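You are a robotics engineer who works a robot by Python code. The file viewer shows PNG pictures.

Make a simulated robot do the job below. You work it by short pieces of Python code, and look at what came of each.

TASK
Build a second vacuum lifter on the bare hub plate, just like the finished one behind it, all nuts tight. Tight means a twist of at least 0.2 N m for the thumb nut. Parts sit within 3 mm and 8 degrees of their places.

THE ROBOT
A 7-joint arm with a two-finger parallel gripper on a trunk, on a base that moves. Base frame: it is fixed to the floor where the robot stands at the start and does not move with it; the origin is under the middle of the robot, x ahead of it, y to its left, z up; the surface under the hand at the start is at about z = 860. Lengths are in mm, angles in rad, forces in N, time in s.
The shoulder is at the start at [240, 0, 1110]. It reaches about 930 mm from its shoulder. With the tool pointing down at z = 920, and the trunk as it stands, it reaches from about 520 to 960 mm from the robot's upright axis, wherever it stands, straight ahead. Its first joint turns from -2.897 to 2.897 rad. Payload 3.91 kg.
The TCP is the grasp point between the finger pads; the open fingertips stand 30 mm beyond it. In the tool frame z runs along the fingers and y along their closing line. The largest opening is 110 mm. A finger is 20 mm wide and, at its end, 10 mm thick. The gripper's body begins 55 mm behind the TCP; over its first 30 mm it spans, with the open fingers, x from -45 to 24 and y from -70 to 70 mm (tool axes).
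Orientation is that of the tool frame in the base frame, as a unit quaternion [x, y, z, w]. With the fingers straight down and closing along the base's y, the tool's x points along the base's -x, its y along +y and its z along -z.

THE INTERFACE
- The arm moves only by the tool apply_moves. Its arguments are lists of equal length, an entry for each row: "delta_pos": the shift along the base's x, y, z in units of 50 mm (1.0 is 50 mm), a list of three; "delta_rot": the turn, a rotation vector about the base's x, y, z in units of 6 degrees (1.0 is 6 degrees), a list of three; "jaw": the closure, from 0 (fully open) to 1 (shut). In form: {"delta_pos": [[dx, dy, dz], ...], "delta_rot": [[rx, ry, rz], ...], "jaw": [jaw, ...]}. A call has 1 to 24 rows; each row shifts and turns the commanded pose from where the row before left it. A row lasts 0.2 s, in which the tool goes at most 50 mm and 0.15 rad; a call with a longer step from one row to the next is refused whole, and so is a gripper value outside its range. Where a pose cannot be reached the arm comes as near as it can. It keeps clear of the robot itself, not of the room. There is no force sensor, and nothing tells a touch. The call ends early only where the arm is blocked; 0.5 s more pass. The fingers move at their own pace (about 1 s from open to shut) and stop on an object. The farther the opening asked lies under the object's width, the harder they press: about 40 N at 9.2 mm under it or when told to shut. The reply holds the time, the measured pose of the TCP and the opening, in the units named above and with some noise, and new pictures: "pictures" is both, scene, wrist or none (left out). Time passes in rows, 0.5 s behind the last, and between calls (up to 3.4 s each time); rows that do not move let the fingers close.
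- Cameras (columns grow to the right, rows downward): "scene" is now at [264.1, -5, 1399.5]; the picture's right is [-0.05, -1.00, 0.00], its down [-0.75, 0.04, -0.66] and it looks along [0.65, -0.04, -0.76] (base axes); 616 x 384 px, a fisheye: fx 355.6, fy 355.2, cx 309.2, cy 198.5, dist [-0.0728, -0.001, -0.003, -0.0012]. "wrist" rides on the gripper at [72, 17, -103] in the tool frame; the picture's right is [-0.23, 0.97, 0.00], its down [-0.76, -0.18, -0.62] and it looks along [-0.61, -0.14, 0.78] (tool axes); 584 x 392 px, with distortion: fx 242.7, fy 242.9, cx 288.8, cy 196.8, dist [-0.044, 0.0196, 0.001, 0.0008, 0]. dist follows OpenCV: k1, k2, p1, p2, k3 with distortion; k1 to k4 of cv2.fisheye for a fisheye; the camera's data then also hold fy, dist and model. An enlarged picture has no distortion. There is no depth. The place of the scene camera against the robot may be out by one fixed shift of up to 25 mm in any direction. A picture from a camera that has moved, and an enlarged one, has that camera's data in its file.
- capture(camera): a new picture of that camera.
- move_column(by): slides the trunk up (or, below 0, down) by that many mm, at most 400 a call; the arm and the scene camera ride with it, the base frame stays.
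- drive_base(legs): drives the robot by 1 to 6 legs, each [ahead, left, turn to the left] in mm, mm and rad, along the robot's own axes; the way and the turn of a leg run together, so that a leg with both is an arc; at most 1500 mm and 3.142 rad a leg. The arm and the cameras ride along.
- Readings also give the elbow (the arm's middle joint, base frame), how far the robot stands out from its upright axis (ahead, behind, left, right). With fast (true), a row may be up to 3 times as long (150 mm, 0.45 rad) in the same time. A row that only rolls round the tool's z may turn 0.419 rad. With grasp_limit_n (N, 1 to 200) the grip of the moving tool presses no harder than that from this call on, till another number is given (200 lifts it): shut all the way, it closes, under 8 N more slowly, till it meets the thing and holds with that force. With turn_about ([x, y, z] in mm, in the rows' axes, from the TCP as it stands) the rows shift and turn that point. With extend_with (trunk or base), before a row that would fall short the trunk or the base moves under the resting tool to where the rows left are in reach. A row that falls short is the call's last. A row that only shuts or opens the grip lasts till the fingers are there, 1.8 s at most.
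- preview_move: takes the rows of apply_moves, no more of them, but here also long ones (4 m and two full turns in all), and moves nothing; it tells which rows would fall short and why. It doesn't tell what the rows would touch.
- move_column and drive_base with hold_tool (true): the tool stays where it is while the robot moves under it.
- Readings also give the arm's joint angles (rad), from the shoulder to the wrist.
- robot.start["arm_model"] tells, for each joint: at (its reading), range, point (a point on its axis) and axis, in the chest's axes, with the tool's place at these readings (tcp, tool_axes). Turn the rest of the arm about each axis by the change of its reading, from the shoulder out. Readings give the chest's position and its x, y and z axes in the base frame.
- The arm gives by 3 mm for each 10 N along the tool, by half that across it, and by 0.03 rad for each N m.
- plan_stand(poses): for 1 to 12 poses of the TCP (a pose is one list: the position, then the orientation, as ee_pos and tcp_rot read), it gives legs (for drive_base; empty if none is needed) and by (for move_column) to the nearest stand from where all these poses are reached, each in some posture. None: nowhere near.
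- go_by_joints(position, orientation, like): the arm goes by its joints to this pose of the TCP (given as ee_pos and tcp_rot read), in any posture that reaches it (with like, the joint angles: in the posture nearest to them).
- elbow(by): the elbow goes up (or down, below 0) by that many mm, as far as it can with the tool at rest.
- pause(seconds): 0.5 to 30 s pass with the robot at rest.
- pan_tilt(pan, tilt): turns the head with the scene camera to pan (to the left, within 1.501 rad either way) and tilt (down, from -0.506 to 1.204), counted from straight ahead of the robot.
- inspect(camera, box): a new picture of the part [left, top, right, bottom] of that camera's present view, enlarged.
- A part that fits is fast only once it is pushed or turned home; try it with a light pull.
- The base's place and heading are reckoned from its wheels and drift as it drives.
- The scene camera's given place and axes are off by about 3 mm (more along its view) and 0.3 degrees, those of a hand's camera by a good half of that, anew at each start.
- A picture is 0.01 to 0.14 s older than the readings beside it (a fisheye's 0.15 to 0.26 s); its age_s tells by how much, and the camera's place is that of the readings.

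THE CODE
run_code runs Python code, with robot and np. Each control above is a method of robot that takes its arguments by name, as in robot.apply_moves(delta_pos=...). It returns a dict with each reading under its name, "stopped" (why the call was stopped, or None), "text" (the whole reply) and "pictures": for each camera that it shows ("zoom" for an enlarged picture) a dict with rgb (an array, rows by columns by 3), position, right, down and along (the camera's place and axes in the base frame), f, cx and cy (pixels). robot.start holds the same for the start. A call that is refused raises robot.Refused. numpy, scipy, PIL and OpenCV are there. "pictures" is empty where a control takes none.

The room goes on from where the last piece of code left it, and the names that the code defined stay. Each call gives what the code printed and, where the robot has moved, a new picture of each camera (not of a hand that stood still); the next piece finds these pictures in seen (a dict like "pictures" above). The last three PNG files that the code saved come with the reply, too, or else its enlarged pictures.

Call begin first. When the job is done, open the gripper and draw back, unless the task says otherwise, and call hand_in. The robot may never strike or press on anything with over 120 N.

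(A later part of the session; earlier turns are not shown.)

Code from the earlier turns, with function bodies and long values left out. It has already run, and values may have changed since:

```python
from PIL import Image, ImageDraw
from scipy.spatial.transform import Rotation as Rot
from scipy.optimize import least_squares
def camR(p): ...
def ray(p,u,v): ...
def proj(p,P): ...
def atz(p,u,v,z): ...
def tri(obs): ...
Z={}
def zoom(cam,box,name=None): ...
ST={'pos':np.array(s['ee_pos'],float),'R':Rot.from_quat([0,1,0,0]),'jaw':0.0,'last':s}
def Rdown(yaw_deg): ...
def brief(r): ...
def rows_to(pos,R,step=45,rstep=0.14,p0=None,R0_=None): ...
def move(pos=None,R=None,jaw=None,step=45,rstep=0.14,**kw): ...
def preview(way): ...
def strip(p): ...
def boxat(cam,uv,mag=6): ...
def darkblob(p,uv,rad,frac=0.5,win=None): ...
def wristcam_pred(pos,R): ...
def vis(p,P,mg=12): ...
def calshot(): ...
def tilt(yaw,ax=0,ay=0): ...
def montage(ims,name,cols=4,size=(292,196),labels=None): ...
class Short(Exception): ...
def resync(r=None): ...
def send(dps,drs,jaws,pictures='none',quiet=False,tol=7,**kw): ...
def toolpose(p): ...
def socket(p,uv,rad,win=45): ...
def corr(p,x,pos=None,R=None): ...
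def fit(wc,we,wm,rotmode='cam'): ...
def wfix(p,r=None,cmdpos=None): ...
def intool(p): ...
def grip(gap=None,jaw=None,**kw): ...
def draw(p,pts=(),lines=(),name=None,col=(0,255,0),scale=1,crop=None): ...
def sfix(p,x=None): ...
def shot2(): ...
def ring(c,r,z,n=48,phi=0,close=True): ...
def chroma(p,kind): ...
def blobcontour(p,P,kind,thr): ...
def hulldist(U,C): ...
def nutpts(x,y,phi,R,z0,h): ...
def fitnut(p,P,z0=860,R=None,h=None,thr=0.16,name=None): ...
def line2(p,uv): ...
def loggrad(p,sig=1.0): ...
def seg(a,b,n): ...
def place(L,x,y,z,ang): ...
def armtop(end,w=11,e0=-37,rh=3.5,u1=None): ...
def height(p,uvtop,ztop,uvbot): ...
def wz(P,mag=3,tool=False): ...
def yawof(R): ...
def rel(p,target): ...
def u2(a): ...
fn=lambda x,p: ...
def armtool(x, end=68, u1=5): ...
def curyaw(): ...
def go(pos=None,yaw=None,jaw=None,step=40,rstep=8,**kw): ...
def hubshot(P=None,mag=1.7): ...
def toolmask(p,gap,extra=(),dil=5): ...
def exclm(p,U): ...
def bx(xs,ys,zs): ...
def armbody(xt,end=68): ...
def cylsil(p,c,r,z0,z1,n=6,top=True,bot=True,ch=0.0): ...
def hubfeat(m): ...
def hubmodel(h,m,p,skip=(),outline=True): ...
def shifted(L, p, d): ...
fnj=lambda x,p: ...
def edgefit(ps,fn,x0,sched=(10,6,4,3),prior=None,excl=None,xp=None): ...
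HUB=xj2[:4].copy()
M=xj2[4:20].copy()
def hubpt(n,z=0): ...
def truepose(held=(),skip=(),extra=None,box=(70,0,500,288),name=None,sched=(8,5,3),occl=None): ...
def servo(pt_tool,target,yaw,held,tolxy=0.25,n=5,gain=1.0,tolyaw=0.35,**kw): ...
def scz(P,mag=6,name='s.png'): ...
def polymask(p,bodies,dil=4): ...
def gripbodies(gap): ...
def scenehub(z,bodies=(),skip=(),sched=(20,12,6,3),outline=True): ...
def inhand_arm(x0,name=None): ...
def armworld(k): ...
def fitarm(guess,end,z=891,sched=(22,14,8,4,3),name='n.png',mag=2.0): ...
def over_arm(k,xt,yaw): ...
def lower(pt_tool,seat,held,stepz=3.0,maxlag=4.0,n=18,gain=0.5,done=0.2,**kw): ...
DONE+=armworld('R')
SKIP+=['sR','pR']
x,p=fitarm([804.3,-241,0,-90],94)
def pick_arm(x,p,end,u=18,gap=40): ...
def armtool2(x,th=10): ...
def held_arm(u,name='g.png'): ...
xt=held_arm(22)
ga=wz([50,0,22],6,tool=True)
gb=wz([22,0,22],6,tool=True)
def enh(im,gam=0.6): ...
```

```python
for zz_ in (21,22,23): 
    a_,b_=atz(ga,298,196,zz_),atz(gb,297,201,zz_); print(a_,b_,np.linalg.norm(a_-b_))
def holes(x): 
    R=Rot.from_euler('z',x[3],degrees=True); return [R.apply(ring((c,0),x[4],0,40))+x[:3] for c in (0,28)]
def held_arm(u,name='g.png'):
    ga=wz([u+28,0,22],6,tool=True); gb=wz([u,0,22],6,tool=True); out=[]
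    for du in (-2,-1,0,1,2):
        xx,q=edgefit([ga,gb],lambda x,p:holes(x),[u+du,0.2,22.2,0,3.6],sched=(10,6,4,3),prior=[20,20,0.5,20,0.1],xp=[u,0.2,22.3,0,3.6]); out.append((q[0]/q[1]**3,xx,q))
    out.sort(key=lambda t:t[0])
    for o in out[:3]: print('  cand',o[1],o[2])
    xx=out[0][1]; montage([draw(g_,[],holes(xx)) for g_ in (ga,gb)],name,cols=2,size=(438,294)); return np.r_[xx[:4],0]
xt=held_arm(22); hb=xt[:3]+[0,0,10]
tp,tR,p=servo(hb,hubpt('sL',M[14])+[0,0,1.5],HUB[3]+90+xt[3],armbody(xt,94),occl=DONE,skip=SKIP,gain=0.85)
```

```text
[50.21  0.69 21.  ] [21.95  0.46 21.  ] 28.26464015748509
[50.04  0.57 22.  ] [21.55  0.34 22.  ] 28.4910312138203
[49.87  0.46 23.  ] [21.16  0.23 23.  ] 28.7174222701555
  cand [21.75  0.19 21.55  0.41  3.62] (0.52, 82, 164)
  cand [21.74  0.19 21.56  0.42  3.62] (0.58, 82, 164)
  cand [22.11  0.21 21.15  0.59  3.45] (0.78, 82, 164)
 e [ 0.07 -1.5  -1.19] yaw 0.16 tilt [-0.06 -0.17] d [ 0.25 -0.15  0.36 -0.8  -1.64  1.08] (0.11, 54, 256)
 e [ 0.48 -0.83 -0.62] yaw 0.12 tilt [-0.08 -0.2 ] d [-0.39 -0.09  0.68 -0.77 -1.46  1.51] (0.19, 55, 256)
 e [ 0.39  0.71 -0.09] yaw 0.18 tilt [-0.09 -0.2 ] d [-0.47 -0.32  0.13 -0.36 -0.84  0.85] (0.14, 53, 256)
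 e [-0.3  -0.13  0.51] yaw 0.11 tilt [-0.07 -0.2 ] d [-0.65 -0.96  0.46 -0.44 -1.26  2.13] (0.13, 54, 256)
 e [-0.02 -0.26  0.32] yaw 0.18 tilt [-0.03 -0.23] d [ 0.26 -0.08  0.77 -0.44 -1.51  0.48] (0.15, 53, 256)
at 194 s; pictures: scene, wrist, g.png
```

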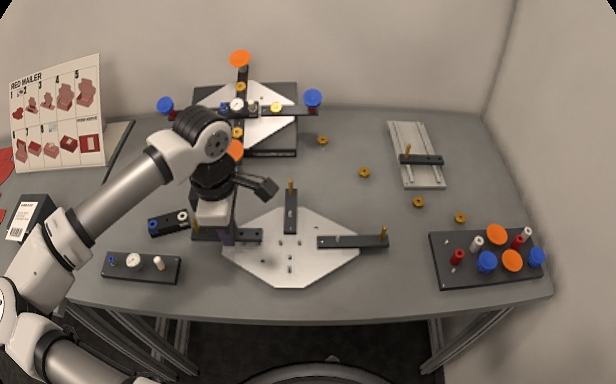

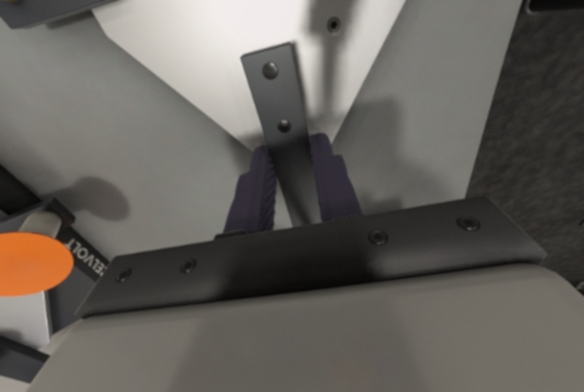

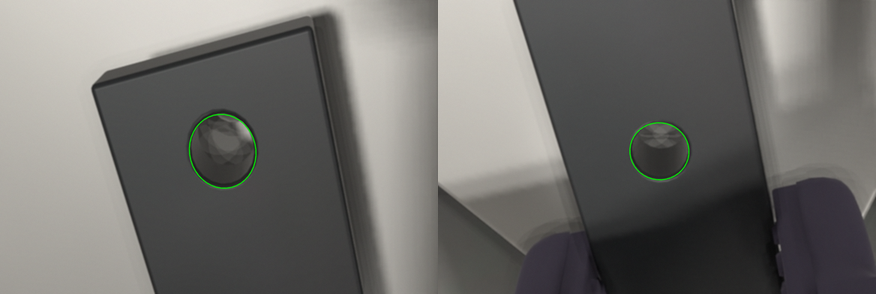

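```python
xt=np.array([21.95,0.25,21.0,0.41,0]);hb=xt[:3]+[0,0,10]
e,lag=lower(hb,hubpt('sL'),armbody(xt,94),occl=DONE,skip=SKIP,gain=0.35,done=-0.3)
g=wz([38,0,22],3,tool=True);Image.fromarray(g['rgb']).save('n.png'); z=scz(hubpt('sL'))
```

```text
e [-0.05  0.06 23.49] lag 0.0 yaw -269.48 (0.16, 53)
 e [-0.37  0.16 21.25] lag 0.8 yaw -269.46 (0.14, 53)
 e [ 0.52  0.2  18.17] lag 0.7 yaw -269.46 (0.19, 53)
 e [ 0.56  0.33 15.1 ] lag 0.6 yaw -269.45 (0.17, 53)
 e [ 0.55  0.43 11.39] lag -0.1 yaw -269.43 (0.21, 53)
 e [-0.54  0.36  8.71] lag 0.2 yaw -269.39 (0.2, 52)
 e [-0.47 -0.23  5.82] lag 0.4 yaw -269.42 (0.21, 52)
 e [-0.45 -0.2   3.48] lag 1.0 yaw -269.44 (0.21, 52)
 e [-0.22 -0.17  0.29] lag 0.8 yaw -269.44 (0.21, 51)
 e [-0.14 -0.25 -0.01] lag 1.4 yaw -269.46 (0.21, 50)
 e [-0.14 -0.24 -0.03] lag 2.0 yaw -269.45 (0.24, 50)
 e [-0.15 -0.24 -0.03] lag 2.5 yaw -269.46 (0.23, 50)
 e [-0.14 -0.25 -0.04] lag 3.1 yaw -269.45 (0.23, 50)
 e [-0.04 -0.16 -0.18] lag 3.5 yaw -269.46 (0.19, 50)
 e [-0.01 -0.15 -0.19] lag 3.9 yaw -269.46 (0.2, 50)
 e [ 0.01 -0.16 -0.18] lag 4.3 yaw -269.46 (0.22, 50)
at 202 s; pictures: scene, wrist, n.png, s.png
```

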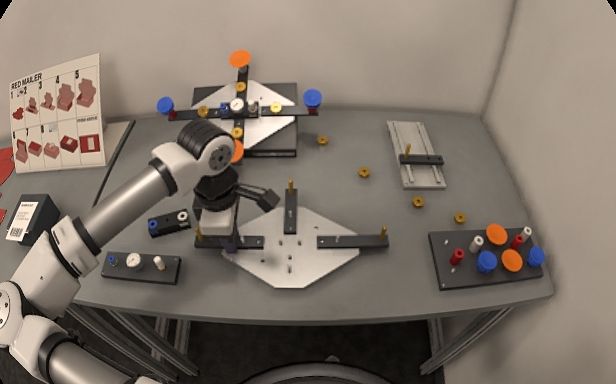

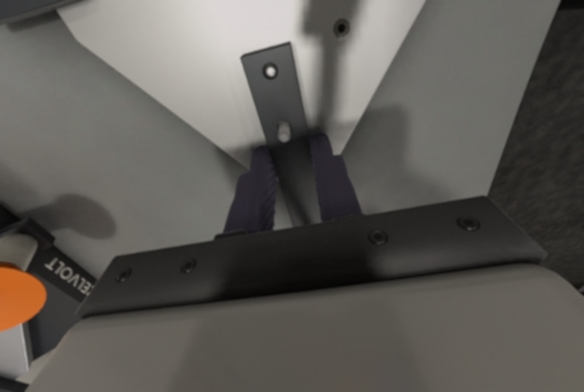

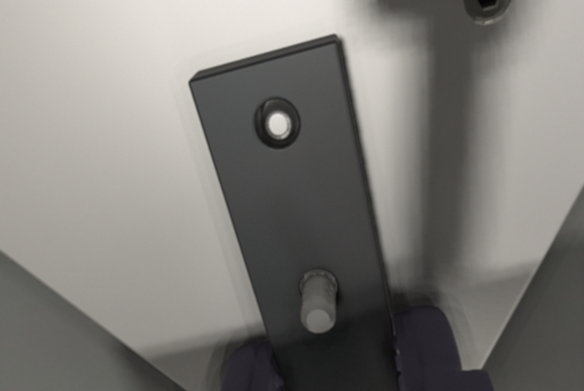

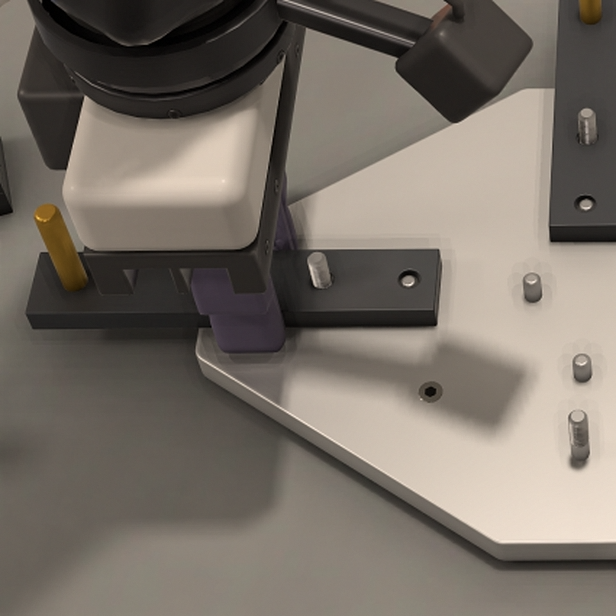

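```python
move(ST['pos']+[0,0,2.5],step=2)
grip(40)
move(ST['pos']+[0,0,30],step=10); move(ST['pos']+[0,0,65],step=25)
DONE+=armworld('L'); SKIP+=['sL','pL']
go([780,-200,1000],90)
go([843,-280,985],90)
x,p=fitarm([843.5,-296,0,90],68,z=891.3)
preview([([640,-50,1000],Rdown(180)),([555,10,990],Rdown(180)),([555,10,904],Rdown(180))])
```

```text
t202.7 pos [630.5 117.4 904.4] err [-0.37 -1.01  3.22] roterr [-0.32  0.16  0.19] gap 23.0 q [-1.46  1.56  1.58  2.18  1.58  1.57  0.84] elb [334.8, 329.8, 1110.1] 
t203.5 pos [630.1 117.6 904. ] err [-0.77 -0.81  2.82] roterr [-0.16  0.16  0.19] gap 39.6 q [-1.46  1.56  1.58  2.18  1.58  1.57  0.84] elb [336.4, 331.5, 1112.0] 
t204.6 pos [631.3 116.7 932.3] err [ 0.43 -1.71  1.12] roterr [-0.32  0.16  0.11] gap 40.1 q [-1.46  1.59  1.52  2.18  1.52  1.6   0.84] elb [339.3, 327.2, 1122.1] 
t205.6 pos [628.2 116.8 996.9] err [-2.67 -1.61  0.72] roterr [-0.32  0.16  0.11] gap 40.1 q [-1.45  1.65  1.38  2.15  1.4   1.69  0.84] elb [336.8, 327.2, 1156.3] 
t207.9 pos [ 781.7 -198.3 1001. ] err [1.7 1.7 1. ] roterr [0.16 0.16 0.  ] gap 40.1 q [-0.47  1.76  1.51  1.58  1.38  1.63  0.46] elb [590.1, 105.2, 1175.4] 
t208.9 pos [ 844.3 -281.5  984.9] err [ 1.3 -1.5 -0.1] roterr [-0.    0.16 -0.  ] gap 40.1 q [-0.16  1.73  1.58  1.15  1.42  1.63  0.58] elb [618.7, -0.2, 1166.3] 
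arm [ 842.72 -295.86  891.23   89.85] (0.38, 117, 122) tp [ 843.91 -280.56  985.07] yaw 89.99
every row is in reach
at 209 s; pictures: scene, wrist, n.png
```

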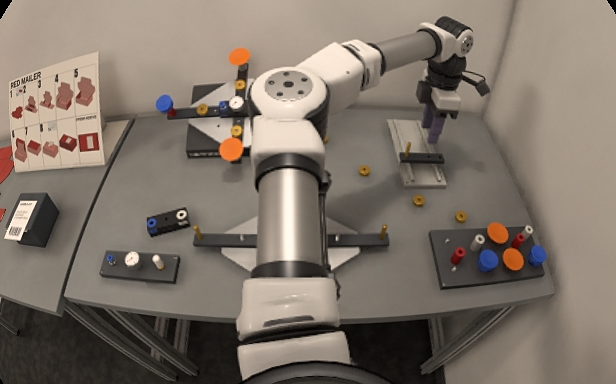

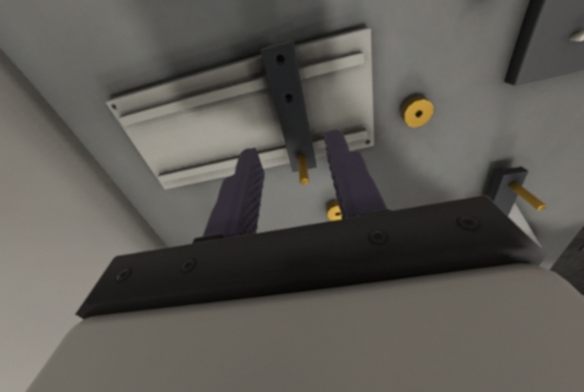

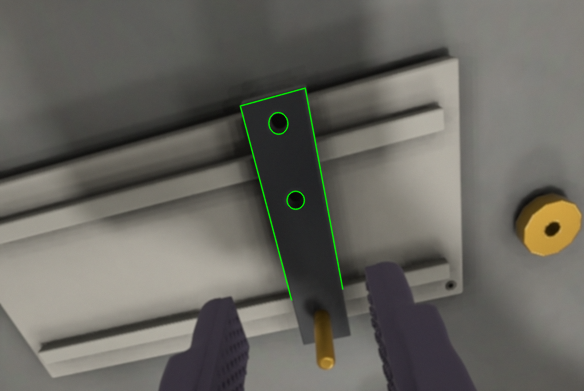

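```python
pick_arm(x,p,68,u=16,gap=38)
go([700,-100,1010],140); go([600,10,1000],180)
xt=held_arm(16); hb=xt[:3]+[0,0,10]
over_arm('N',xt,180)
```

```text
t210.1 pos [ 842.4 -280.1  944.8] err [ 0.56 -0.8  -0.13] roterr [ 0.16  0.16 -0.01] gap 38.0 q [-0.18  1.68  1.61  1.19  1.46  1.57  0.56] elb [620.5, 6.6, 1146.5] 
arm [ 843.22 -295.85  890.74   89.76] (0.54, 121, 122) tp [ 842.31 -280.03  945.01] yaw 89.85
t211.2 pos [ 842.3 -279.9  927. ] err [-0.51 -0.78  1.08] roterr [0.16 0.32 0.08] gap 38.0 q [-0.18  1.65  1.63  1.19  1.47  1.55  0.56] elb [621.0, 5.5, 1135.1] 
arm [ 842.93 -295.49  890.81   89.9 ] (0.53, 121, 122) tp [ 842.63 -279.69  926.46] yaw 89.85
t212.2 pos [ 842.8 -281.2  913. ] err [-0.34 -2.28  1.04] roterr [0.16 0.16 0.08] gap 38.0 q [-0.18  1.63  1.64  1.19  1.48  1.53  0.56] elb [621.1, 4.3, 1129.6] 
t213.0 pos [ 842.8 -281.2  913. ] err [-0.34 -2.28  1.04] roterr [0.16 0.16 0.08] gap 23.0 q [-0.18  1.63  1.64  1.19  1.49  1.53  0.56] elb [621.1, 4.3, 1129.6] 
t215.2 pos [ 843.3 -280.1 1004. ] err [ 0.16 -1.18  2.04] roterr [0.16 0.16 0.24] gap 23.0 q [-0.16  1.75  1.57  1.14  1.41  1.65  0.59] elb [615.7, -0.3, 1171.2] 
t217.2 pos [ 700.9  -99.5 1011.1] err [0.9 0.5 1.1] roterr [-0.36  0.01  0.12] gap 23.0 q [-0.85  1.81  1.45  1.97  1.3   1.58 -0.45] elb [518.1, 215.2, 1199.4] 
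t219.0 pos [ 600.1    9.3 1001.3] err [ 0.1 -0.7  1.3] roterr [-0.11 -0.34  0.23] gap 23.0 q [-1.31  1.84  1.38  2.32  1.25  1.52 -1.03] elb [383.3, 298.9, 1210.2] 
  cand [15.66  0.27 21.14  0.1   3.41] (0.22, 82, 164)
  cand [15.66  0.27 21.14  0.1   3.41] (0.23, 82, 164)
  cand [15.66  0.26 21.14  0.11  3.41] (0.24, 82, 164)
t219.7 pos [556.6  10.1 998.7] err [-0.48 -0.08  2.36] roterr [-0.11 -0.11  0.39] gap 23.0 q [-1.4   1.84  1.34  2.45  1.23  1.51 -1.08] elb [356.7, 314.0, 1212.7] 
t221.1 pos [557.    8.2 931.6] err [-0.08 -1.98 -0.74] roterr [-0.11 -0.    0.39] gap 23.0 q [-1.36  1.78  1.55  2.49  1.43  1.42 -1.13] elb [369.4, 317.1, 1184.0] 
 e [-0.27  1.4  -3.04] yaw -0.32 tilt [-0.04 -0.07] d [-0.11 -0.25 -0.35  0.77  0.75  0.51] (0.12, 85, 216)
 e [-0.01 -0.34 -0.61] yaw 0.17 tilt [-0.11 -0.14] d [-0.04 -0.01 -0.87 -1.6   0.86  0.74] (0.14, 83, 216)
 e [ 0.    0.22 -0.14] yaw 0.22 tilt [-0.04 -0.1 ] d [ 0.15 -0.27 -0.27 -0.52  0.84 -0.05] (0.12, 83, 216)
scene [ 2.    0.09 -0.5  -5.86] (0.3, 19, 216) (array([0., 0.]), (None, 0, 122))
at 222 s; pictures: scene, wrist, g.png, n.png, s.png
```

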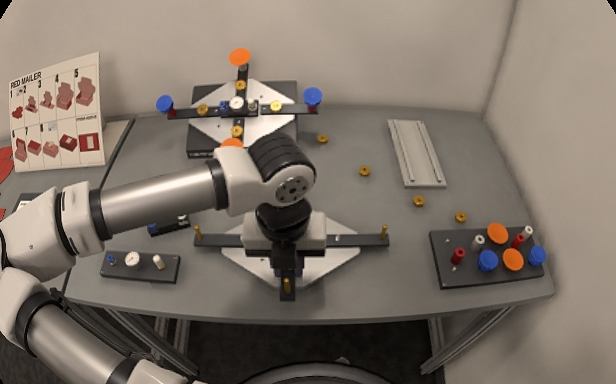

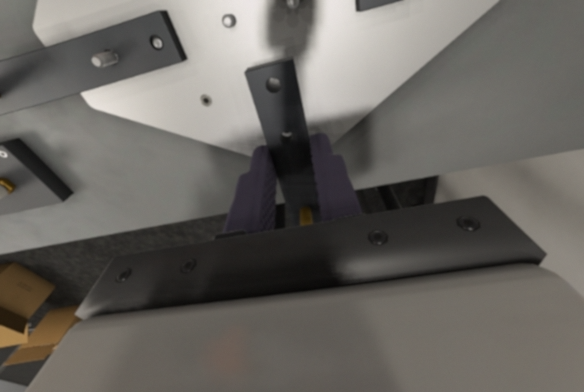

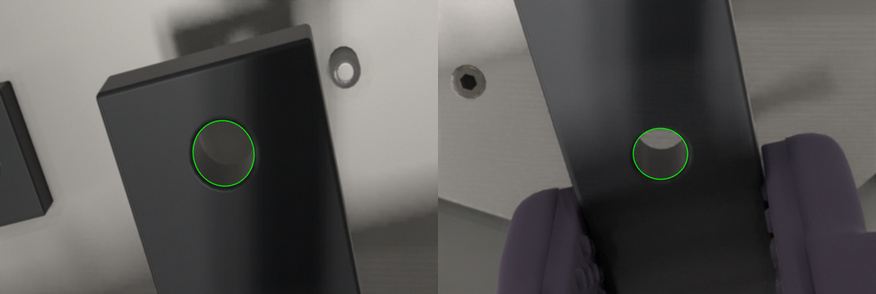

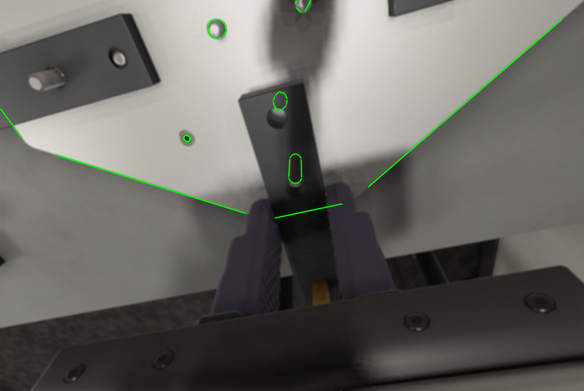

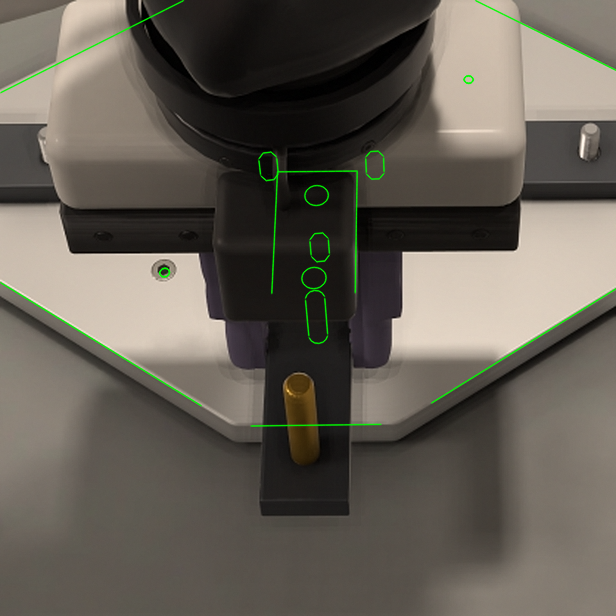

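```python
e,lag=lower(hb,hubpt('sN'),armbody(xt,68),occl=DONE,skip=SKIP,gain=0.35,done=-0.3,maxlag=3.5)
g=wz([34,0,22],3,tool=True);Image.fromarray(g['rgb']).save('n.png')
```

```text
e [-0.01 -0.25 23.9 ] lag 0.0 yaw -179.83 (0.1, 84)
 e [-0.04 -0.67 22.04] lag 1.1 yaw -179.78 (0.14, 84)
 e [-0.48 -0.63 18.77] lag 0.9 yaw -179.81 (0.15, 83)
 e [ 0.25  0.51 15.92] lag 1.0 yaw -179.79 (0.14, 80)
 e [ 0.2   0.47 13.31] lag 1.4 yaw -179.76 (0.12, 78)
 e [ 0.11  0.51 10.59] lag 1.7 yaw -179.83 (0.17, 80)
 e [ 0.24 -0.31  8.35] lag 2.4 yaw -179.84 (0.2, 81)
 e [ 0.27 -0.33  8.39] lag 3.9 yaw -179.80 (0.17, 81)
 e [ 0.38 -0.38  8.48] lag 3.0 yaw -179.76 (0.18, 81)
 e [-0.61 -0.39  5.9 ] lag 2.0 yaw -179.82 (0.17, 77)
 e [-0.7  -0.01  2.7 ] lag 1.8 yaw -179.88 (0.16, 75)
 e [-0.59  0.03 -0.33] lag 1.8 yaw -179.87 (0.11, 75)
at 229 s; pictures: scene, wrist, n.png
```

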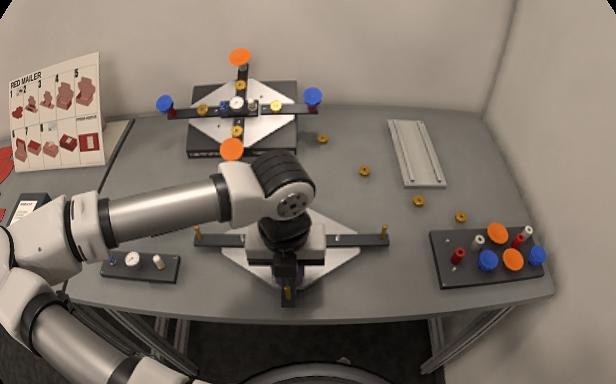

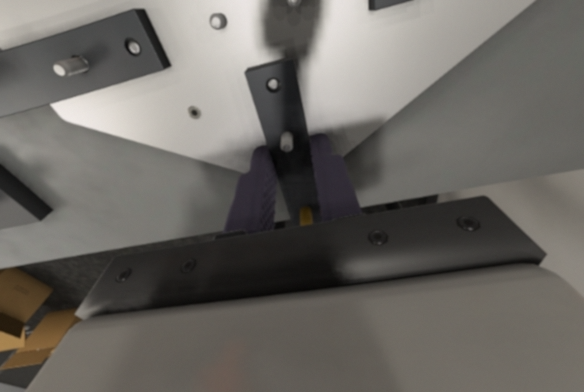

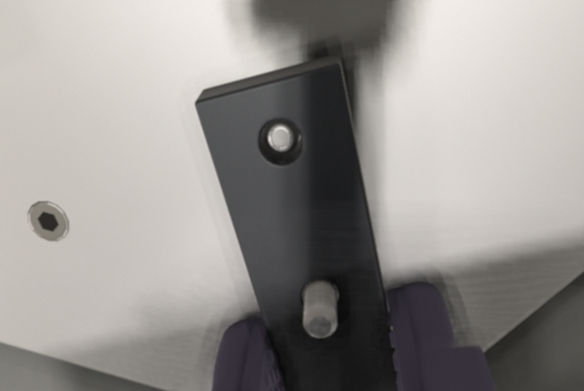

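```python
move(ST['pos']+[0.4,0,-0.5],step=2)
grip(40)
move(ST['pos']+[0,0,30],step=10); move(ST['pos']+[0,0,65],step=25)
DONE+=armworld('N'); SKIP+=['sN','pN']
go([600,150,1050],120); go([520,330,1100],90)
z=scz(hubpt((0,0)),mag=2.8); Z['arms']=z
z2=scz([930,20,930],mag=4,name='s2.png'); Z['finB']=z2
```

```text
t229.7 pos [557.7  10.7 904.5] err [ 0.32 -0.98  1.76] roterr [-0.11  0.11  0.03] gap 23.0 q [-1.35  1.75  1.64  2.49  1.51  1.39 -1.13] elb [373.9, 311.8, 1172.2] 
t230.5 pos [557.7  10.8 904.3] err [ 0.32 -0.88  1.56] roterr [0.   0.11 0.15] gap 39.8 q [-1.35  1.75  1.64  2.49  1.51  1.39 -1.13] elb [373.9, 311.8, 1172.2] 
t231.6 pos [557.4  10.5 932.8] err [ 0.02 -1.18  0.06] roterr [0.   0.11 0.15] gap 39.8 q [-1.37  1.78  1.55  2.48  1.42  1.42 -1.11] elb [366.8, 315.8, 1191.7] 
t232.7 pos [ 557.6   10.9 1000.4] err [ 0.22 -0.78  2.66] roterr [0.   0.11 0.03] gap 39.8 q [-1.4   1.84  1.33  2.45  1.22  1.51 -1.07] elb [357.2, 309.8, 1213.0] 
t234.8 pos [ 600.5  150.1 1051.1] err [0.5 0.1 1.1] roterr [-0.3   0.17 -0.  ] gap 39.8 q [-1.58  1.78  1.27  2.14  1.22  1.71  0.44] elb [290.5, 327.9, 1195.4] 
t236.5 pos [ 521.8  325.8 1100.7] err [ 1.8 -4.2  0.7] roterr [0.08 0.24 0.  ] gap 39.8 q [-1.93  1.84  1.24  1.89  1.2   1.79  1.52] elb [171.2, 309.1, 1219.7]
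at 236 s; pictures: scene, wrist, s.png, s2.png
```

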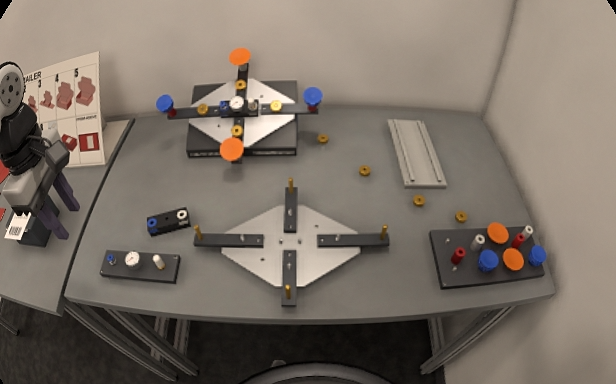

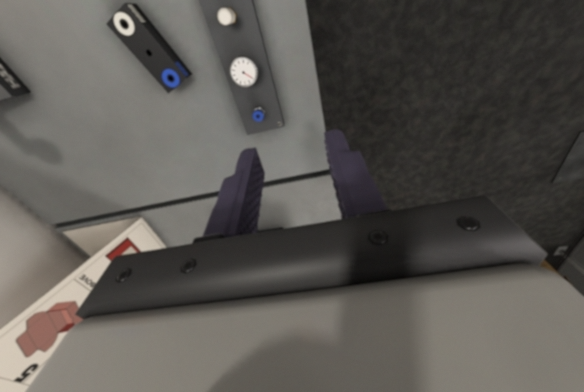

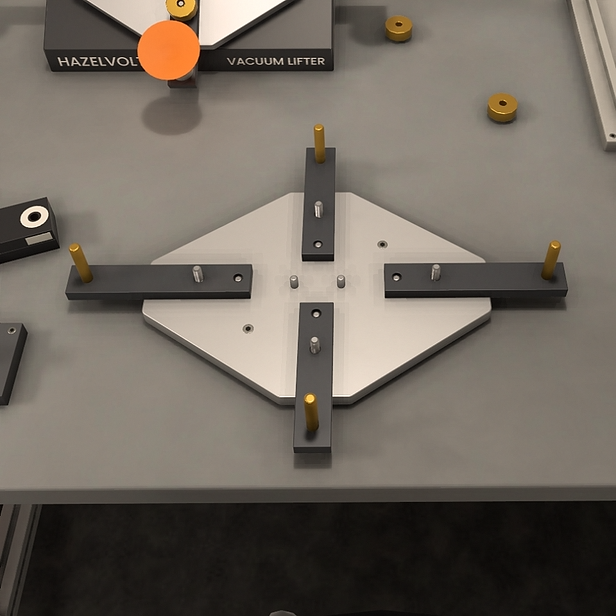

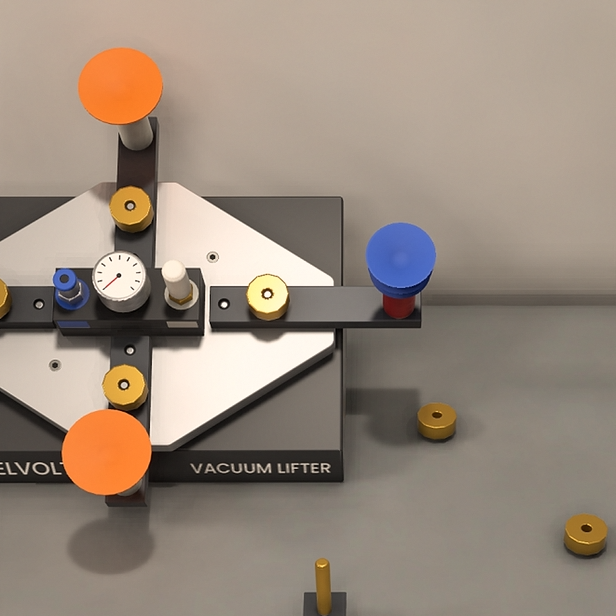

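```python
zf=Z['finB']
P3=np.array([(36,-48,0),(-36,48,0),(0,-57,8.5),(0,57,8.5),(-30,0,8.5),(22,-125,0),(-22,-125,0),(88,24,0),(88,-24,0),(12,-179,10),(-12,-179,10),(58,0,22),(-58,0,22),(0,-85,22)],float)
U2=np.array([(212,257),(55,365),(224,304),(38,304),(130,350),(333,277),(333,348),(100,183),(177,183),(421,287),(421,320),(130.5,205.5),(124,385),(267.5,294)],float)
FT=lambda x,P:Rot.from_rotvec(x[3:],degrees=True).apply(P)+x[:3]
o=least_squares(lambda x:(proj(zf,FT(x,P3))-U2).ravel(),[950,140,930,0,-20,0]);FIN=o.x;print(FIN,o.fun.std())
def hgt(p,xy,uv):
    o=least_squares(lambda h:proj(p,FT(FIN,[xy[0],xy[1],h[0]]))-uv,[50]);return round(o.x[0],1),o.fun
print('blue cup',hgt(zf,(0,-167),(400.5,256)),'orange far',hgt(zf,(114,0),(120.5,85)),'orange near',hgt(zf,(-114,0),(106.5,452)))
print('gauge',hgt(zf,(0,0),(119,275)),'fit',hgt(zf,(0,32),(64,279)),'sil',hgt(zf,(0,-32),(174,272)))
print('blue cup at',FT(FIN,[0,-167,70]),'arm end',FT(FIN,[0,-179,10]),'near cup',FT(FIN,[-114,0,60]))
for uv in [(437,415),(586,528)]: print('nut',atz(zf,*uv,872))
print('stand corner',atz(zf,342,481,861))
S2=sfix(seen['scene'])
for uv in [(419,200),(461,215)]: print('nut',atz(S2,*uv,872))
```

```text
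[938.76 133.91 944.05   0.85 -29.1    0.48] 1.1194468311341597
blue cup (np.float64(70.4), array([3.99, 0.25])) orange far (np.float64(62.5), array([ 0.57, -0.18])) orange near (np.float64(61.4), array([ 0.66, -0.4 ]))
gauge (np.float64(47.1), array([ 0.27, -0.11])) fit (np.float64(43.2), array([ 2.16, -1.07])) sil (np.float64(50.5), array([-0.99,  0.31]))
blue cup at [ 906.67  -34.21 1003.18] arm end [935.98 -45.23 950.61] near cup [809.98 132.45 941.03]
nut [924.32 -57.3  872.  ]
nut [ 818.75 -144.77  872.  ]
stand corner [872.6    4.73 861.  ]
nut [ 732.1  -249.91  872.  ]
nut [ 691.24 -336.98  872.  ]
at 236 s; pictures: none, as the robot has not moved
```

```python
TZ=861.0
def nutmodel(x,p,z0,h=12,R=13):
    T=ring(x[:2],R-0.3,z0+h,12,x[2]); L=[seg(T[i]+(T[i+1]-T[i])*.15,T[i]+(T[i+1]-T[i])*.85,4) for i in range(12)]
    return L+[ring(x[:2],3.5,z0+h,24)]
def findnut(P,z0=TZ,name='n.png',mag=4,h=12):
    p=wz([P[0],P[1],z0+6],mag); x,q=fitnut(p,[P[0],P[1],z0+6],z0=z0,R=13,h=h-0.6,name=name); print('nut',x,q,'tp',p['tp']); return x,p
def flatyaw(phi,near):
    y=phi+15-90; return y+30*np.round((near-y)/30)
go([600,100,1030],90); go([732,-245,975],90,jaw=1-44/110)
x,p=findnut([732,-250])
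yw=flatyaw(x[2],90); go(rel(p,[x[0],x[1],915]),yw,step=20)
x,p=findnut(x); 
xx,q=fitnut(p,[x[0],x[1],866],z0=TZ);print(xx,q)
```

```text
t238.4 pos [ 599.2   97.2 1028.7] err [-0.8 -2.8 -1.3] roterr [0.08 0.24 0.  ] gap 39.8 q [-1.53  1.9   1.36  2.23  1.18  1.53  0.84] elb [311.1, 315.0, 1236.7] 
t240.8 pos [ 732.5 -245.9  975. ] err [ 0.5 -0.9 -0. ] roterr [0.08 0.41 0.16] gap 43.9 q [-0.42  1.87  1.66  1.71  1.28  1.45  0.31] elb [590.0, 85.2, 1210.5] 
nut [ 732.42 -249.11   17.43   13.     11.4 ] 0.86 tp [ 732.3 -245.9  975. ]
t242.1 pos [ 731.7 -250.3  915.3] err [-0.41 -2.09  0.3 ] roterr [-0.33  0.16 -0.16] gap 43.9 q [-0.4   1.8   1.74  1.72  1.36  1.36  0.25] elb [599.8, 80.7, 1188.1] 
nut [ 731.94 -249.87   18.94   13.     11.4 ] 0.97 tp [ 732.4  -249.71  915.33]
[ 731.99 -249.58   18.13   13.18   10.36] 0.95
at 242 s; pictures: scene, wrist, n.png
```

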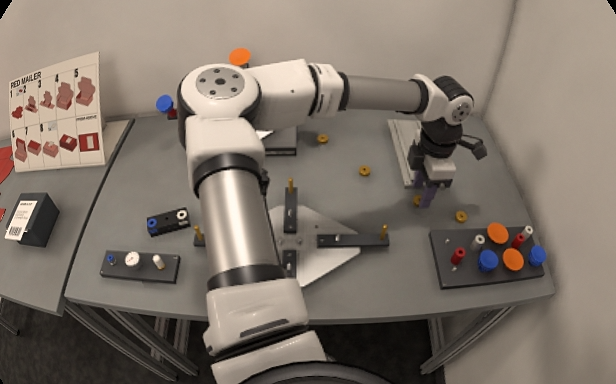

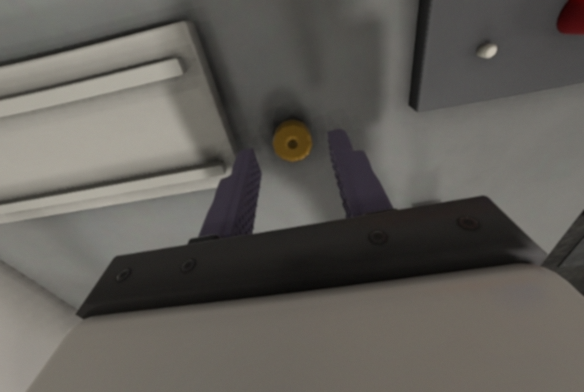

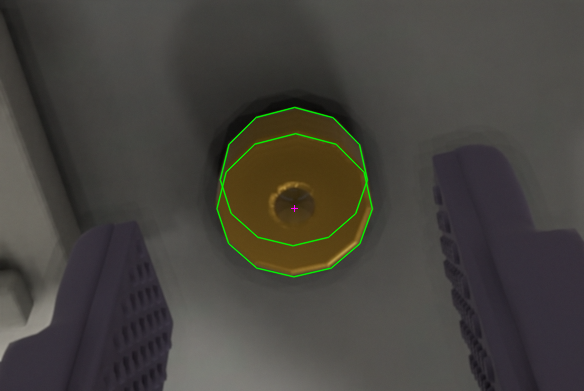

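```python
def grab_nut(x,p,z=TZ+32,force=30):
    go(rel(p,[x[0],x[1],z]),flatyaw(x[2],curyaw()),jaw=1-38/110,step=8)
    r=grip(jaw=1,grasp_limit_n=force); assert 22<r['finger_gap']<27
    zt=np.array(r['ee_pos'])[2]
    move(ST['pos']+[0,0,12],step=6,quiet=True); move(ST['pos']+[0,0,70],step=25)
grab_nut(x,p)
go([660,-100,975],90)
g=wz([0,0,24],6,tool=True); Image.fromarray(enh(g['rgb'],0.8)).save('g.png')
```

```text
t243.2 pos [ 731.8 -250.2  893.8] err [ 0.14 -1.82  1.13] roterr [-0.33  0.15 -0.13] gap 38.2 q [-0.39  1.77  1.78  1.73  1.4   1.33  0.21] elb [603.3, 78.9, 1176.8] 
t244.4 pos [ 731.8 -250.2  893.9] err [ 0.14 -1.82  1.23] roterr [-0.33  0.15 -0.13] gap 23.0 q [-0.39  1.77  1.78  1.73  1.4   1.33  0.21] elb [603.3, 78.9, 1176.8] 
t246.5 pos [ 730.7 -249.5  974.5] err [-0.96 -1.12 -0.17] roterr [-0.33  0.15 -0.13] gap 23.0 q [-0.41  1.87  1.66  1.71  1.28  1.44  0.24] elb [588.2, 83.6, 1215.0] 
t248.0 pos [ 660.5 -102.1  974.1] err [ 0.5 -2.1 -0.9] roterr [-0.24  0.08 -0.16] gap 23.0 q [-0.9   1.9   1.56  2.13  1.28  1.41  0.37] elb [499.8, 221.8, 1223.7]
at 248 s; pictures: scene, wrist, g.png
```

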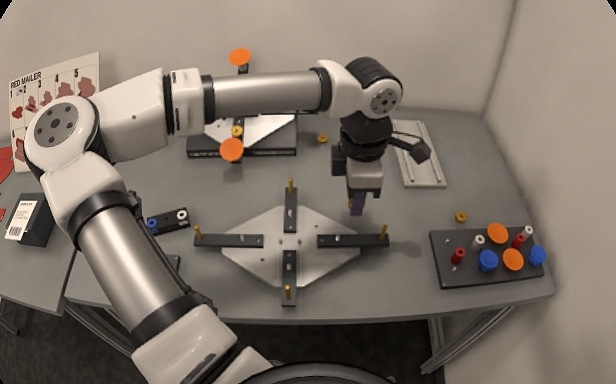

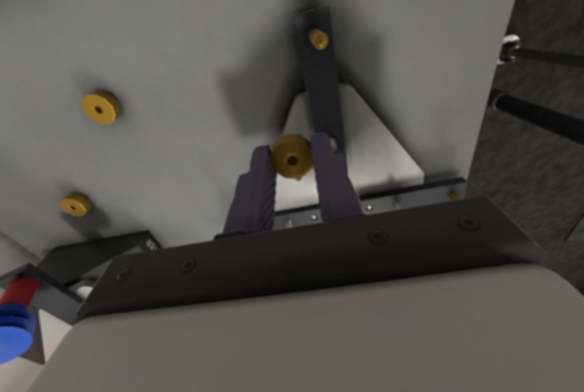

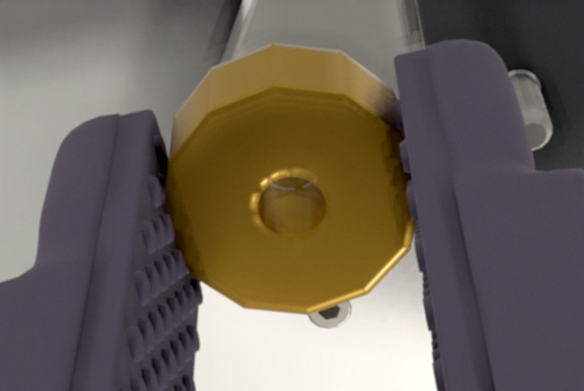

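```python
def polyside(c,R,z,phi,sel,n=5):
    T=ring(c,R,z,12,phi); return [seg(T[i]+(T[i+1]-T[i])*.15,T[i]+(T[i+1]-T[i])*.85,n) for i in sel]
def nuttool(x):
    # x: cx,cy,z upper silhouette,phi,R,side height,hole r,hole depth
    return polyside(x,x[4],x[2],15+x[3],[3,4,5,6,7])+polyside(x,x[4],x[2]+x[5],15+x[3],[9,10,11,0,1])+[ring(x,x[6],x[2]+x[7],30)]
print(atz(g,293,206,22),atz(g,276,45,32),atz(g,276,87,22),atz(g,305,313,22))
x0=[0,0.3,22,0,13,10,3.3,0.3]
xn,q=edgefit(g,lambda x,p:nuttool(x),x0,sched=(14,8,5,3),prior=[5,5,0.5,10,2,3,1,0.5]);print(xn,q)
draw(g,[],nuttool(xn),'g.png')
```

```text
[-0.    0.18 22.  ] [12.76  1.41 32.  ] [12.97  1.44 22.  ] [-12.97  -1.42  22.  ]
[-0.   -0.   22.   -9.45 13.26  9.18  3.44 -0.04] (0.21, 73, 81)
at 248 s; pictures: g.png
```

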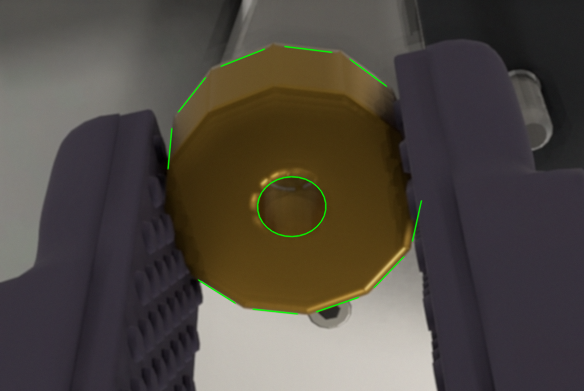

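```python
nb=np.array([-0.4,0.0,32.5]); nutbody=[bx([-14,14],[-14,14],[21,33])]
S=hubpt('sR',M[14])
go([S[0],S[1],975],255); go([S[0],S[1],S[2]+32.5+6],step=12)
tp,tR,p=servo(nb,S+[0,0,1.8],None,nutbody,occl=DONE,skip=SKIP,name='n.png',gain=0.75)
z=scz(S,name=None); zz,d,q=scenehub(z,[tp+tR.apply(b) for b in gripbodies(23)+nutbody]+DONE,SKIP)
c=tp+tR.apply(nb); draw(zz,[],[ring(c,13.2,c[2]+0.5),ring(c,13.2,c[2]+9.7)]+cylsil(zz,S,3,S[2]-12,S[2]),'s.png',scale=1)
```

```text
t252.6 pos [631.6 -76.6 975.4] err [ 0.43 -1.89  0.4 ] roterr [-0.02 -0.16  0.3 ] gap 23.0 q [-1.01  1.9   1.52  2.23  1.28  1.41 -2.52] elb [473.9, 244.4, 1231.1] 
t254.0 pos [629.9 -75.4 934.8] err [-1.27 -0.69  1.11] roterr [-0.09 -0.07 -0.11] gap 23.0 q [-0.99  1.86  1.62  2.25  1.38  1.35 -2.54] elb [477.9, 245.9, 1213.0] 
 e [ 0.5   2.54 -4.18] yaw 0.00 tilt [ 0.03 -0.08] d [ 0.08 -1.49 -0.57  0.54  1.46 -0.21] (0.12, 65, 176)
 e [ 0.37  1.31 -0.88] yaw 0.00 tilt [ 0.03 -0.09] d [ 0.05 -1.1  -0.26  0.71  1.27 -1.08] (0.13, 64, 176)
 e [ 0.23  0.19 -0.63] yaw 0.00 tilt [ 0.09 -0.15] d [-0.27 -1.54 -0.2   0.79  1.34 -0.97] (0.16, 65, 176)
 e [ 0.36  0.06 -0.66] yaw 0.00 tilt [ 0.12 -0.15] d [-0.48 -1.53 -0.05  0.89  0.81 -0.56] (0.15, 64, 176)
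 e [ 0.01  0.26 -0.49] yaw 0.00 tilt [ 0.01 -0.16] d [-0.41 -1.71  0.26  0.38  0.07 -1.82] (0.15, 64, 176)
at 256 s; pictures: scene, wrist, n.png, s.png
```

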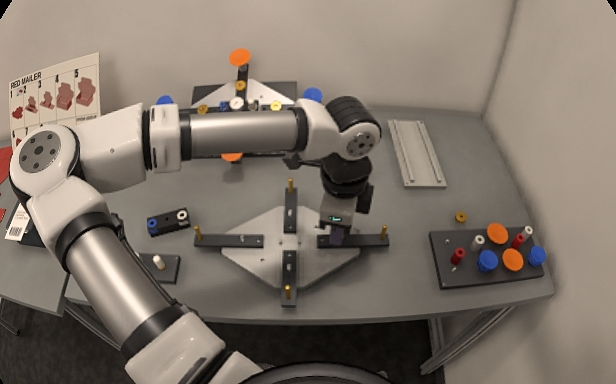

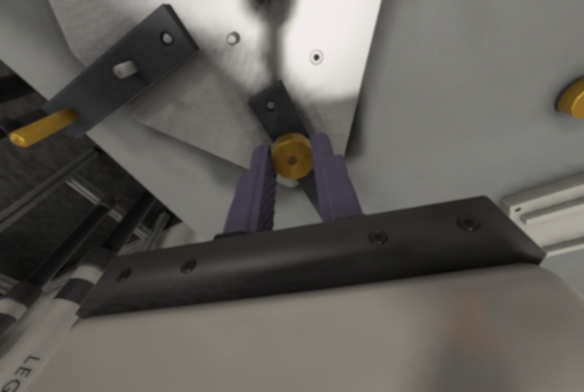

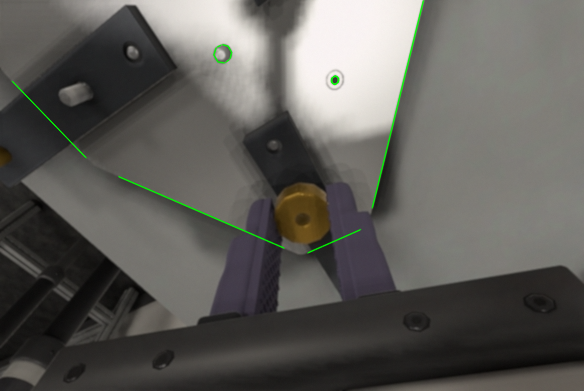

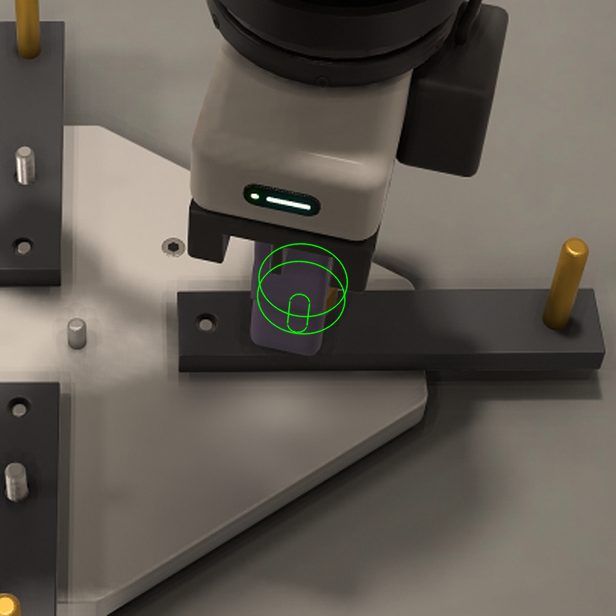

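```python
seatR=hubpt('sR',10)
def tpose(**kw):
    tp,tR,d,q,p=truepose(nutbody,occl=DONE,skip=SKIP,**kw); return tp,tR,q
tp,tR,q=tpose(); base=tp[2]-ST['pos'][2]
for i in range(9):
    e=tp+tR.apply(nb)-seatR
    move(ST['pos']+[-e[0]*.3,-e[1]*.3,-1.5],step=2,quiet=True)
    tp,tR,q=tpose(); lag=tp[2]-ST['pos'][2]-base; print(tp+tR.apply(nb)-seatR,'lag %.1f'%lag,q)
    if lag>2.6: break
g=wz([0,0,24],6,tool=True); Image.fromarray(enh(g['rgb'],0.8)).save('g.png')
```

```text
[ 0.07 -0.39 13.94] lag 1.4 (0.12, 65, 176)
[-0.2  -0.99 10.81] lag -0.3 (0.17, 65, 176)
[-0.21 -0.85  9.73] lag 0.2 (0.15, 65, 176)
[-0.3  -0.85  8.6 ] lag 0.5 (0.17, 64, 176)
[ 0.2   2.84 10.17] lag 3.6 (0.22, 47, 176)
at 258 s; pictures: scene, wrist, g.png
```

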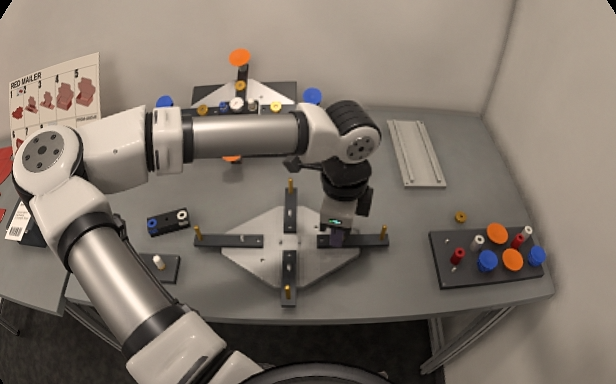

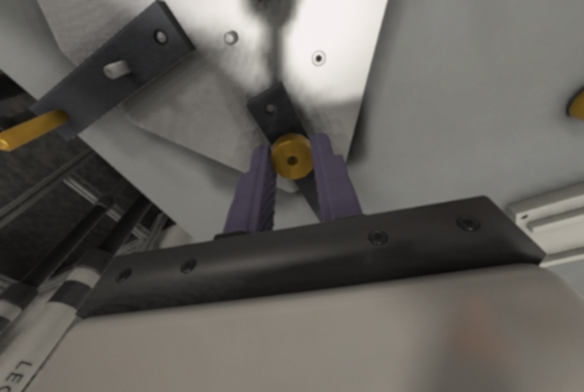

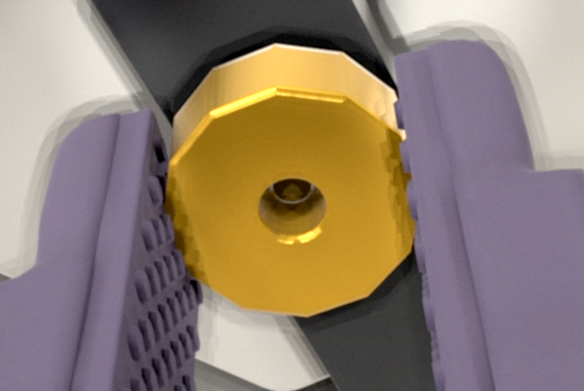

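```python
ST['d']=np.zeros(6)
def truepose(held=(),skip=(),extra=None,box=(70,0,500,288),name=None,sched=(8,5,3),occl=None):
    p=wfix(zoom('wrist',box)); p['mask']=toolmask(p,ST['last']['finger_gap'],held)
    if occl is not None:
        ob=[b for b in occl if ((np.array(b)-p['position'])@p['along']).min()>5]; p['mask']|=polymask(p,ob,6)
    L=hubmodel(HUB,M,p,skip)+(extra or []); n=[len(l) for l in L]; LL=np.concatenate(L); cuts=np.cumsum(n)[:-1]
    fn=lambda d,p:np.split(shifted([LL],p,d)[0],cuts); out=[]
    starts=[(np.zeros(6),sched),(ST['d'],(4,3)),(np.zeros(6),(4,3))]
    for d0,sc in starts:
        d,q=edgefit(p,fn,d0,sched=sc,excl=exclm,prior=[3,3,2,5,5,8],xp=np.zeros(6))
        out.append((q[1]/(0.5+(q[0] or 9))-2*np.sum((d/[3,3,2,5,5,8])**2),d,q))
    _,d,q=max(out,key=lambda t:t[0]); ST['d']=d
    if name: draw(p,[],fn(d,p),name)
    return p['tp']+d[:3],Rot.from_rotvec(d[3:]/1000)*p['tR'],d,q,p
tp,tR,q=tpose(name='n.png'); print(tp+tR.apply(nb)-seatR,'lag %.1f'%(tp[2]-ST['pos'][2]-base),q,ST['d'])
for i in range(6):
    e=tp+tR.apply(nb)-seatR
    move(ST['pos']+[-e[0]*.3,-e[1]*.3,-1.2],step=2,quiet=True)
    tp,tR,q=tpose(); lag=tp[2]-ST['pos'][2]-base; print(tp+tR.apply(nb)-seatR,'lag %.1f'%lag,q)
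    if lag>3: break
```

```text
[ 0.18  2.88 10.26] lag 3.7 (0.25, 45, 176) [-0.65  1.77  3.9   1.48  0.11 -4.41]
[0.12 2.43 9.39] lag 4.0 (0.26, 50, 176)
at 258 s; pictures: scene, wrist, n.png
```

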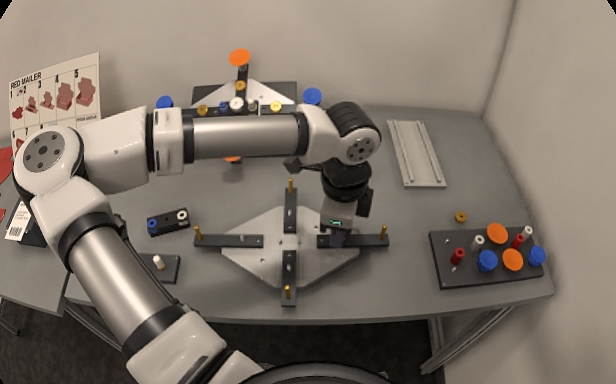

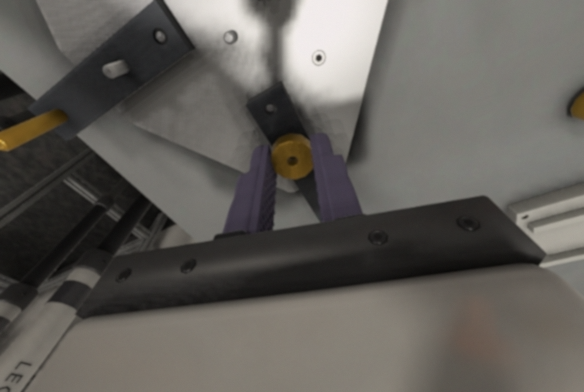

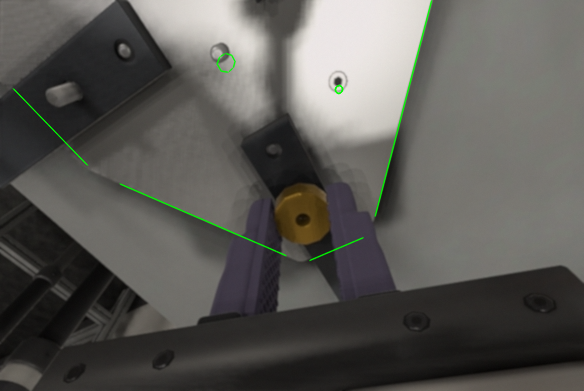

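```python
def truepose(held=(),skip=(),extra=None,box=(70,0,500,288),name=None,sched=(8,5,3),occl=None,p=None):
    if p is None: p=wfix(zoom('wrist',box))
    p['mask']=toolmask(p,ST['last']['finger_gap'],held)
    if occl is not None:
        ob=[b for b in occl if ((np.array(b)-p['position'])@p['along']).min()>5]; p['mask']|=polymask(p,ob,6)
    L=hubmodel(HUB,M,p,skip)+(extra or []); n=[len(l) for l in L]; LL=np.concatenate(L); cuts=np.cumsum(n)[:-1]
    fn=lambda d,p:np.split(shifted([LL],p,d)[0],cuts); out=[]; pri=np.array([2.5,2.5,1.5,4,4,7]); SC=[]; H,W=p['mask'].shape
    for c in [(36,-48),(-36,48)]:
        P=hubpt(c,0.2); u=proj(p,P)
        if 10<u[0]<W-10 and 10<u[1]<H-10 and not p['mask'][int(u[1]),int(u[0])]:
            try: SC.append((P,socket(p,u,1.6*p['f']/((P-p['position'])@p['along']),16)))
            except Exception: pass
    sres=lambda d:np.concatenate([proj(p,shifted([P[None]],p,d)[0])-u for P,u in SC]) if SC else np.zeros(0)
    starts=[(np.zeros(6),sched)]
    if SC:
        for dz in (-1.5,0,1.5):
            d0=least_squares(lambda d:np.r_[sres(d)*3,(d-[0,0,dz,0,0,0])/[2.5,2.5,0.3,2,2,4]],np.zeros(6)).x; starts.append((d0,(4,3)))
    for d0,sc in starts:
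        d,q=edgefit(p,fn,d0,sched=sc,excl=exclm,prior=pri,xp=np.zeros(6))
        out.append((q[1]/(0.5+(q[0] or 9))-2*np.sum((d/pri)**2)-10*np.minimum(np.abs(sres(d)),3).sum(),d,q))
    _,d,q=max(out,key=lambda t:t[0]); ST['d']=d; q=(q[0],q[1],np.round(sres(d),1))
    if name: draw(p,[],fn(d,p),name)
    return p['tp']+d[:3],Rot.from_rotvec(d[3:]/1000)*p['tR'],d,q,p
tp,tR,q=tpose(name='n.png'); print(tp+tR.apply(nb)-seatR,'lag %.1f'%(tp[2]-ST['pos'][2]-base),q,ST['d'])
for i in range(6):
    e=tp+tR.apply(nb)-seatR
    move(ST['pos']+[-e[0]*.3,-e[1]*.3+(1.0 if i==0 else 0),-1.2],step=2,quiet=True)
    tp,tR,q=tpose(); lag=tp[2]-ST['pos'][2]-base; print(tp+tR.apply(nb)-seatR,'lag %.1f'%lag,q)
    if lag>3: break
```

```text
[-0.62 -1.24  5.41] lag 0.0 (0.2, 64, array([-0. , -0.2])) [-1.44 -2.02 -0.54  0.67 -0.08 -1.31]
[-0.63 -1.2   5.42] lag 1.2 (0.17, 64, array([-0. , -0.2]))
[-0.62 -1.2   5.34] lag 2.4 (0.19, 63, array([-0.1, -0.2]))
t259.5 pos [631.3 -74.1 922.7] err [-1.67 -4.69  6.07] roterr [-0.3  0.2  0.3] gap 22.9 q [-0.99  1.84  1.66  2.25  1.41  1.33 -2.55] elb [483.6, 247.5, 1204.1] 
clock: 259.5
ee_pos: [631.3, -74.1, 922.7]
tcp_rot: [0.792, 0.611, -0.003, 0.001]
finger_gap: 22.9
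joint angles: [-0.986, 1.841, 1.66, 2.25, 1.407, 1.33, -2.546]
elbow: [483.6, 247.5, 1204.1]
joints allow a turn about the tool's z of: [5.411, -0.524]
trunk travel left (down, up): [-627.0, 56.0]
robot x, y, heading: [19.8, -24.2, -0.005]
stands out: [670.0, 340.0, 342.0, 340.0]
chest position: [161.1, -24.7, 1112.1]
chest axes: [[1.0, 0.0001, 0.0009], [-0.0001, 1.0, 0.0006], [-0.0009, -0.0006, 1.0]]
head pan, tilt: [-0.002, 0.867]
Traceback (most recent call last):
  File "code60", line 28, in <module>
    move(ST['pos']+[-e[0]*.3,-e[1]*.3+(1.0 if i==0 else 0),-1.2],step=2,quiet=True)
    ~~~~^^^^^^^^^^^^^^^^^^^^^^^^^^^^^^^^^^^^^^^^^^^^^^^^^^^^^^^^^^^^^^^^^^^^^^^^^^^
  File "code3", line 29, in move
    return send(a,b,[jaw]*len(a),**kw)
  File "code9", line 16, in send
    brief(r); print(r['text']); resync(r); raise Short('fell short / stopped')
                                           ^^^^^^^^^^^^^^^^^^^^^^^^^^^^^^^^^^^
Short: fell short / stopped
at 260 s; pictures: scene, wrist, n.png
```

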